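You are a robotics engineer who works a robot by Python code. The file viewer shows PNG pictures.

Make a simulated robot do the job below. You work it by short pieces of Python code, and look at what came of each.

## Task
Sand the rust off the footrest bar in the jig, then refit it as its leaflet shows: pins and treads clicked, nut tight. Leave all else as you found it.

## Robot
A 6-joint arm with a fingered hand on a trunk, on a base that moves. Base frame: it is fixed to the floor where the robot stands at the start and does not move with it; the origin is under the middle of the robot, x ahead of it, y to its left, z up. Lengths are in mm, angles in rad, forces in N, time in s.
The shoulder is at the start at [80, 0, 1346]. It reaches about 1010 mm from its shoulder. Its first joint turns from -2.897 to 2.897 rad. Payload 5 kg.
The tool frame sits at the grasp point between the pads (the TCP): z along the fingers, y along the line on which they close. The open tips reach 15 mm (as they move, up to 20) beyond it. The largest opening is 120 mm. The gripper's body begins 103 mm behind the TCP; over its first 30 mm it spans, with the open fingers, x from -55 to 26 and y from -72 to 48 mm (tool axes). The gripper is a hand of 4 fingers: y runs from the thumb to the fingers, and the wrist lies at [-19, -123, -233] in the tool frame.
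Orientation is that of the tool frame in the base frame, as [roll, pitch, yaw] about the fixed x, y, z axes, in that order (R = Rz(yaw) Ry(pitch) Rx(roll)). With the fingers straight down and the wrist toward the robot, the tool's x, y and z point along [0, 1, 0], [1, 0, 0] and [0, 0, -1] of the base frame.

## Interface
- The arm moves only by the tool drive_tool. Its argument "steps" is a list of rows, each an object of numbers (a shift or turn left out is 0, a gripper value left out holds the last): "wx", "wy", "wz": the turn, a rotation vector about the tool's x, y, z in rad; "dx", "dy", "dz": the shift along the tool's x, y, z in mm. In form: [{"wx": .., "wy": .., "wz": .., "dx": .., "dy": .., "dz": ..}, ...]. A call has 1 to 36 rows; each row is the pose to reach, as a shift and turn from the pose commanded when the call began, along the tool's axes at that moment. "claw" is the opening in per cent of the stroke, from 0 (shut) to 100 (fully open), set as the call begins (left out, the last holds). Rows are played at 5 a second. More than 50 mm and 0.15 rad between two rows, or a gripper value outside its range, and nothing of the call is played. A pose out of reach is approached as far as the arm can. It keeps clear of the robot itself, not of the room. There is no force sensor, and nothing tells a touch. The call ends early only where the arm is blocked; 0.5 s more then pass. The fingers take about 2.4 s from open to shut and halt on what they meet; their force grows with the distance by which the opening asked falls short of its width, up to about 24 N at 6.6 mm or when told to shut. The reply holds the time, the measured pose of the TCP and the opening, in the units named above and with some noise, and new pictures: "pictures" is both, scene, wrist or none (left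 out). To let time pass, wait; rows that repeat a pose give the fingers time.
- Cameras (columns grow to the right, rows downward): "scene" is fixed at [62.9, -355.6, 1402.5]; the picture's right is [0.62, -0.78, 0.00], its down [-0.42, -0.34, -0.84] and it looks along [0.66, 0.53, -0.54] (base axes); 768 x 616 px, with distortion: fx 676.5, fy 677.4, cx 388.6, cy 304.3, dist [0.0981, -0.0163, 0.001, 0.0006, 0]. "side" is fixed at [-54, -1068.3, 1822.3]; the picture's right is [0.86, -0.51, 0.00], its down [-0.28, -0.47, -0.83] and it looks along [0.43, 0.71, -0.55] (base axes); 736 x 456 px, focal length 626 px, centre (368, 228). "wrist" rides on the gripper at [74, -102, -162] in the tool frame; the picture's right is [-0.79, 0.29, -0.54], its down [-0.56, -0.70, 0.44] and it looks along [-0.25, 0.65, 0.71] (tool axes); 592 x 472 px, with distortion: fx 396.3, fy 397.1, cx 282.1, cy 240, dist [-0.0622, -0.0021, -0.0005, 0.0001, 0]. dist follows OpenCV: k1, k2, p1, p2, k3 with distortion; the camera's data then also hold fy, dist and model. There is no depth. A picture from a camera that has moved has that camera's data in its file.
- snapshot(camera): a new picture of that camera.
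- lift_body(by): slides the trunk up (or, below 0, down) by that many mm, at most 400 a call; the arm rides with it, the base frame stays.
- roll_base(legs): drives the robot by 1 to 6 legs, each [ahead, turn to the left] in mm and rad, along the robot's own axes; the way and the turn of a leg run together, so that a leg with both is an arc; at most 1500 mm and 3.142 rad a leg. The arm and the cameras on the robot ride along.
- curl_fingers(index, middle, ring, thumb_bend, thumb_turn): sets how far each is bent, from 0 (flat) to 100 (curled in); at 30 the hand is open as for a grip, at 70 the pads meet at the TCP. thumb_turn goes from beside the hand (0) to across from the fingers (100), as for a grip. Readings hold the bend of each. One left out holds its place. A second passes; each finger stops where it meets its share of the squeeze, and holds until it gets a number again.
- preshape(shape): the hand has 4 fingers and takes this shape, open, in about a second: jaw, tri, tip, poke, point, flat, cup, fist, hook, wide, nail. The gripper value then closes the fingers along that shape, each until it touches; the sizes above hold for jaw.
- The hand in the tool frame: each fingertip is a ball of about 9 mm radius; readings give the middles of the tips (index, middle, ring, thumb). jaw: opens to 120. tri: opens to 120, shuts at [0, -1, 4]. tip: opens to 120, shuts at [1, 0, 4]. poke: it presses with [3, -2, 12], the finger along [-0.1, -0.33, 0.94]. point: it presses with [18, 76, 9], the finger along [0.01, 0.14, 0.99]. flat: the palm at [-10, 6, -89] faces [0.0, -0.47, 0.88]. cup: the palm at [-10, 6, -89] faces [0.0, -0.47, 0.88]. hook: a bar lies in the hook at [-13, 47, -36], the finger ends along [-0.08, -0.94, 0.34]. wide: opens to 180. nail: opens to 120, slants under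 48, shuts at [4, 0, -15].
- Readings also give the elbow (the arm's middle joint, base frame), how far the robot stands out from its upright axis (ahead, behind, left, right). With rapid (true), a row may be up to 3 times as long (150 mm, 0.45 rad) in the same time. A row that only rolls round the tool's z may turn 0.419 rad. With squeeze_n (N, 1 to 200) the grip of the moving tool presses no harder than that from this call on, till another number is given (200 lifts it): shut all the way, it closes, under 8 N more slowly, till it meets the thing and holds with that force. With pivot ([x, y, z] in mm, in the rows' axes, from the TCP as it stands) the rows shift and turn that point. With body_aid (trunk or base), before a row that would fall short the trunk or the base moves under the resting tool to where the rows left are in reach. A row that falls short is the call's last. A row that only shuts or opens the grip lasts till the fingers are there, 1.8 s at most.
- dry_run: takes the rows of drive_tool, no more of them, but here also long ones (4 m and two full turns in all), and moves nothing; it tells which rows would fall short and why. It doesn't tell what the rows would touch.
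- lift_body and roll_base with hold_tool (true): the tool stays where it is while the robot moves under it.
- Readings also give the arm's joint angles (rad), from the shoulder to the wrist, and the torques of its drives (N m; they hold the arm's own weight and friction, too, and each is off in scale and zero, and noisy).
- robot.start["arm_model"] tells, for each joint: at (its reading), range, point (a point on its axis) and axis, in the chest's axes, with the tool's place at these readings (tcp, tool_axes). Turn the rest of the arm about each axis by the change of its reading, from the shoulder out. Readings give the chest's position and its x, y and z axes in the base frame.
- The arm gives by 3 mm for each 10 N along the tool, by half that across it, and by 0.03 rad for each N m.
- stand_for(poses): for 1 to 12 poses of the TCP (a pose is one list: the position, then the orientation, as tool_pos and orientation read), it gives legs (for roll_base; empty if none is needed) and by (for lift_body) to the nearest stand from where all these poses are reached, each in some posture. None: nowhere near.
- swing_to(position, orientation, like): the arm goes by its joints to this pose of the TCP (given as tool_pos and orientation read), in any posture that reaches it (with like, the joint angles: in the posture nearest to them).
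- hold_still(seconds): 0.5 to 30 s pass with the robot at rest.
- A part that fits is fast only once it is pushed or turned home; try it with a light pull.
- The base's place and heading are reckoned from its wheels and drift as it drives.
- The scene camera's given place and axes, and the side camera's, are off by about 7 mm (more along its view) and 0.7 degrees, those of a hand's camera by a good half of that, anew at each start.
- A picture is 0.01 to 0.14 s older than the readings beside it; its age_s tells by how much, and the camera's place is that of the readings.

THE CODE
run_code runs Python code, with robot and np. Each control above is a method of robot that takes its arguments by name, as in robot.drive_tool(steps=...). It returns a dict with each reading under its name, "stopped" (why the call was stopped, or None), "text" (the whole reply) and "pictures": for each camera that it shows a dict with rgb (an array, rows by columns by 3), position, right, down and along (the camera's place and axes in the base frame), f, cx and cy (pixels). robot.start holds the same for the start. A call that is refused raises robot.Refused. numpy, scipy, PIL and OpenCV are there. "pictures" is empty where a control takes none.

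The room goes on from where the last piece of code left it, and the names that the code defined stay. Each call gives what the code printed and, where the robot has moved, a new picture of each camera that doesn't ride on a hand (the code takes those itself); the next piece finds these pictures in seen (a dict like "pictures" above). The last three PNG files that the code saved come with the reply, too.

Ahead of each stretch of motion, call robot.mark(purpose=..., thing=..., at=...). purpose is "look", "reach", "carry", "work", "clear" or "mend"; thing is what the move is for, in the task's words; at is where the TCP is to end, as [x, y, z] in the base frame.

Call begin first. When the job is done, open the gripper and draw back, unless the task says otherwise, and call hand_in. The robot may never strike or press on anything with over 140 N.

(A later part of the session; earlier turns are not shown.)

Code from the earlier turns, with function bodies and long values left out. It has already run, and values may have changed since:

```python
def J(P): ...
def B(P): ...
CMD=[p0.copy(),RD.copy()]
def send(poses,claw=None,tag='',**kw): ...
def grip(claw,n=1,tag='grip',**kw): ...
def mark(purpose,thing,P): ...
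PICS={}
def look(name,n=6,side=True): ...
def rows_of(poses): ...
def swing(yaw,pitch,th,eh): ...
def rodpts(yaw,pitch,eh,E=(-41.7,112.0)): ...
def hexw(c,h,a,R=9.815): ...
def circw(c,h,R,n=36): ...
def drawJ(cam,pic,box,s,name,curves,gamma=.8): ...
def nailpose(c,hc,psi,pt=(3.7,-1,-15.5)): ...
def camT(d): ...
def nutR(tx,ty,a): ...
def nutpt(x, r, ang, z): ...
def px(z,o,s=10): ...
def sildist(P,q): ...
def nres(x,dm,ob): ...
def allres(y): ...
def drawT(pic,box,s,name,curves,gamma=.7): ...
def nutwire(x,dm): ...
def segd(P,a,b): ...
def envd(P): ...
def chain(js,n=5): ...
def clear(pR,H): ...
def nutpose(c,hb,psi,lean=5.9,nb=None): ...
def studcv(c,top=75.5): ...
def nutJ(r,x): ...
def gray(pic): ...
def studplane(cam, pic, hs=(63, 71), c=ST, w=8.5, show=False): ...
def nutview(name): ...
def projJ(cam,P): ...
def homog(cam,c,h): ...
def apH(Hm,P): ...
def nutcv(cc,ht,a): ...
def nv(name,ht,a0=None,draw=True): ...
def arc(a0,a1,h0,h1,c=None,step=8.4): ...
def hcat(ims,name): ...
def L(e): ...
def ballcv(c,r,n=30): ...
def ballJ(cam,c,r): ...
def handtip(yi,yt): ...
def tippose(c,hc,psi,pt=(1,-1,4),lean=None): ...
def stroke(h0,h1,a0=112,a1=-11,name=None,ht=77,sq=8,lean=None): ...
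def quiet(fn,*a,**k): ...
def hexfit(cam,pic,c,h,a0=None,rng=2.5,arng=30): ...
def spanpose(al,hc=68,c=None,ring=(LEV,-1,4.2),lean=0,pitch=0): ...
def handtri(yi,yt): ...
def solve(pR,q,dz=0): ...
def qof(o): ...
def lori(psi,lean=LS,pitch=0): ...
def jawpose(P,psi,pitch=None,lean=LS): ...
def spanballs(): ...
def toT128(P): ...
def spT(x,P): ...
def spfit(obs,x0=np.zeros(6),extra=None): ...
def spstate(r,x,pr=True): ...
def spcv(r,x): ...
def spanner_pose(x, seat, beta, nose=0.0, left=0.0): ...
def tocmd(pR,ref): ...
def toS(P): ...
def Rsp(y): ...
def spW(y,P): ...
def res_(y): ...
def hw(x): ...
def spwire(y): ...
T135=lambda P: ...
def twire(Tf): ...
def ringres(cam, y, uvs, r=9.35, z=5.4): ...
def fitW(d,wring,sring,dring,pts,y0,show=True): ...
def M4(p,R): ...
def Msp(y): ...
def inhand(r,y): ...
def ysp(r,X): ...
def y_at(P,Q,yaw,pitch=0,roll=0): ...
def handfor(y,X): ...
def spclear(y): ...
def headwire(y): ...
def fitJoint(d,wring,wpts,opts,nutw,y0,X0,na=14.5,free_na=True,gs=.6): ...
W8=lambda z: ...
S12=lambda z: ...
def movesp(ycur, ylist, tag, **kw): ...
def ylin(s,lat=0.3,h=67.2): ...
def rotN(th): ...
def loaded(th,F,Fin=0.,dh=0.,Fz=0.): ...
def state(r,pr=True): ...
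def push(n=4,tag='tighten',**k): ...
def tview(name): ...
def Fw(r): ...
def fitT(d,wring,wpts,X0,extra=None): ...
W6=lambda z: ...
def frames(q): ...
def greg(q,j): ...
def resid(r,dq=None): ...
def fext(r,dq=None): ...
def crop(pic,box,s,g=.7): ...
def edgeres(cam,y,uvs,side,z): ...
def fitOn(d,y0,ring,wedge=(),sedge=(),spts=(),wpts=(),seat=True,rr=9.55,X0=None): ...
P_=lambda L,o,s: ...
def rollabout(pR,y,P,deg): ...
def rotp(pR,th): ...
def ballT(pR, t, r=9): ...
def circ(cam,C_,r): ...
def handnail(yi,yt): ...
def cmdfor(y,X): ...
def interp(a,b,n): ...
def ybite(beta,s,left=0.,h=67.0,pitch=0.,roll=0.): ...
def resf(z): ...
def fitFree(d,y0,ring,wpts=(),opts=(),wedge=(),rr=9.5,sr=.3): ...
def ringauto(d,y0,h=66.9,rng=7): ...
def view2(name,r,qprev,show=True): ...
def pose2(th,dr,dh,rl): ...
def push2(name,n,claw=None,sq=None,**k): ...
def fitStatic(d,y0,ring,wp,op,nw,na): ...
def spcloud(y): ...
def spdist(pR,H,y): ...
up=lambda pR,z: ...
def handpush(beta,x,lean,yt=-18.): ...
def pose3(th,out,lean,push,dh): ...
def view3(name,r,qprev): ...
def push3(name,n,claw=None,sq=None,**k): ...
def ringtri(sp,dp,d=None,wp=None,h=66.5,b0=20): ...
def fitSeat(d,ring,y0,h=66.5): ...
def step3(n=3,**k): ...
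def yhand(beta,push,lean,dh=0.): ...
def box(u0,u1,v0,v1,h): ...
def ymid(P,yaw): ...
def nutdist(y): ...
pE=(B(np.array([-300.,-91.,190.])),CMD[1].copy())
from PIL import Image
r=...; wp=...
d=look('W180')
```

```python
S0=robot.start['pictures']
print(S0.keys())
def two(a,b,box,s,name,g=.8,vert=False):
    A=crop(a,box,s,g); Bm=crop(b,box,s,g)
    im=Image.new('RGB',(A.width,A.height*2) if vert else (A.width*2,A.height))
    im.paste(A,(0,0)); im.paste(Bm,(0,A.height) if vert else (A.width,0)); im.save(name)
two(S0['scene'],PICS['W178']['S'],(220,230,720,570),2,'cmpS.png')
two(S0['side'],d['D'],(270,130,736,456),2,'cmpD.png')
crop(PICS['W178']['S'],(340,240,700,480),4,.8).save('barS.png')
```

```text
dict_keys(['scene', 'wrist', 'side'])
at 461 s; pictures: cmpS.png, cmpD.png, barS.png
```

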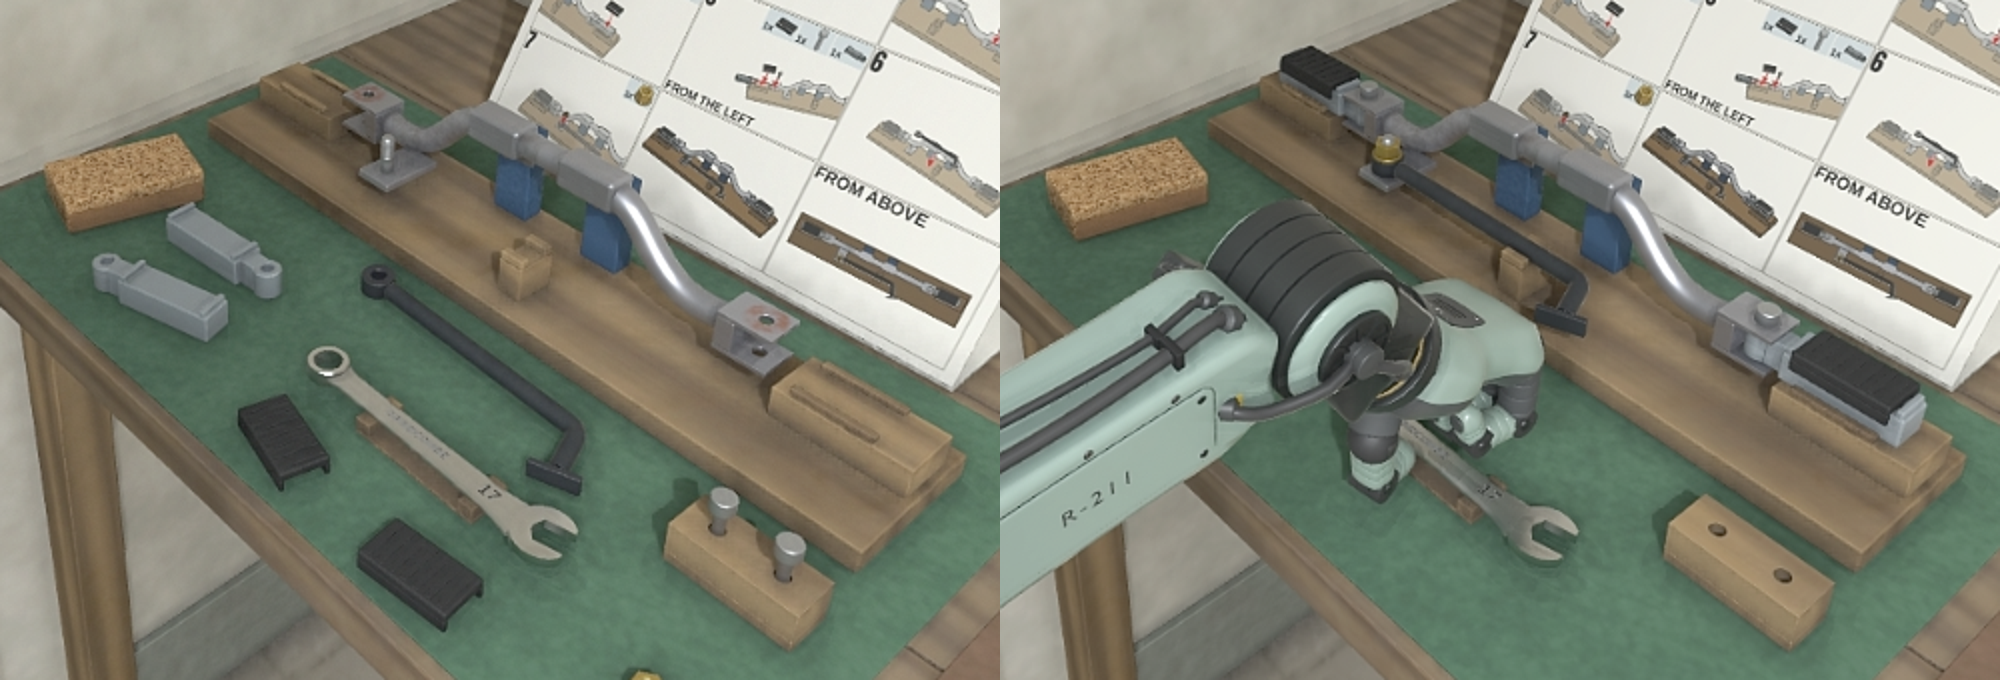

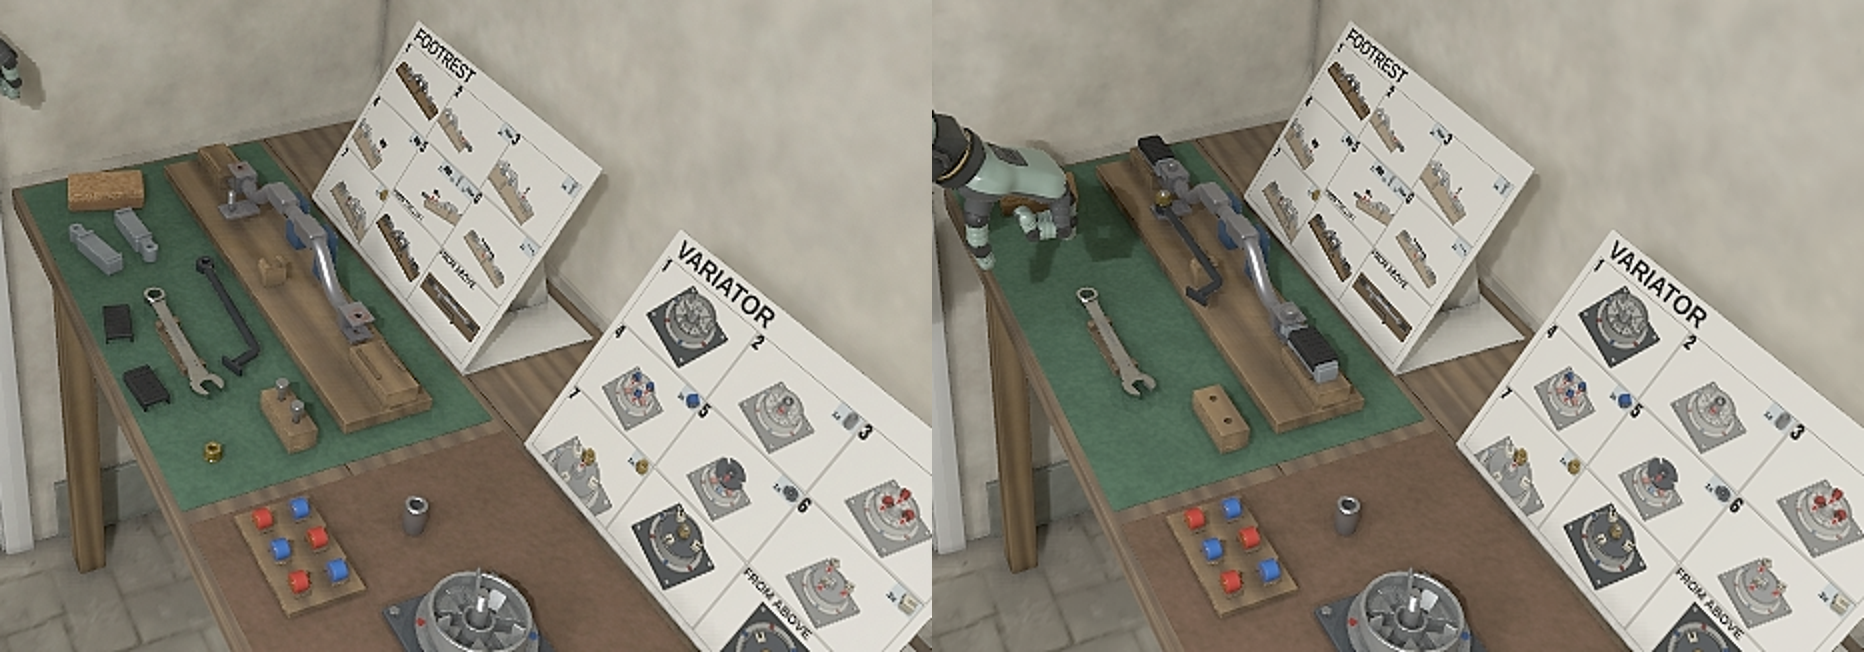

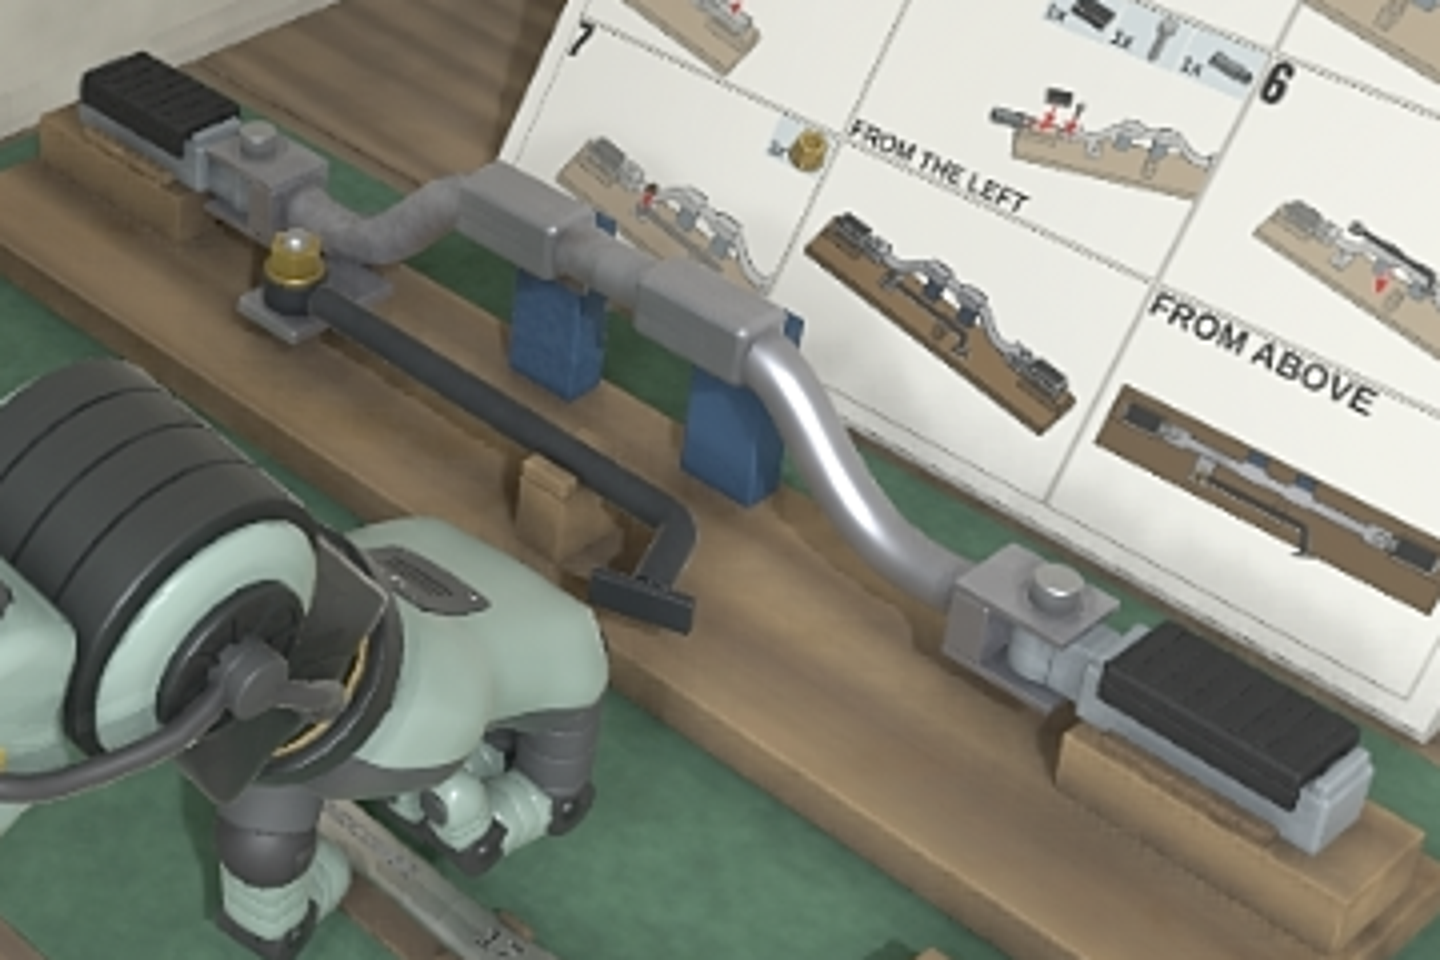

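Request:
hand_in()

```text
Handed in.
```

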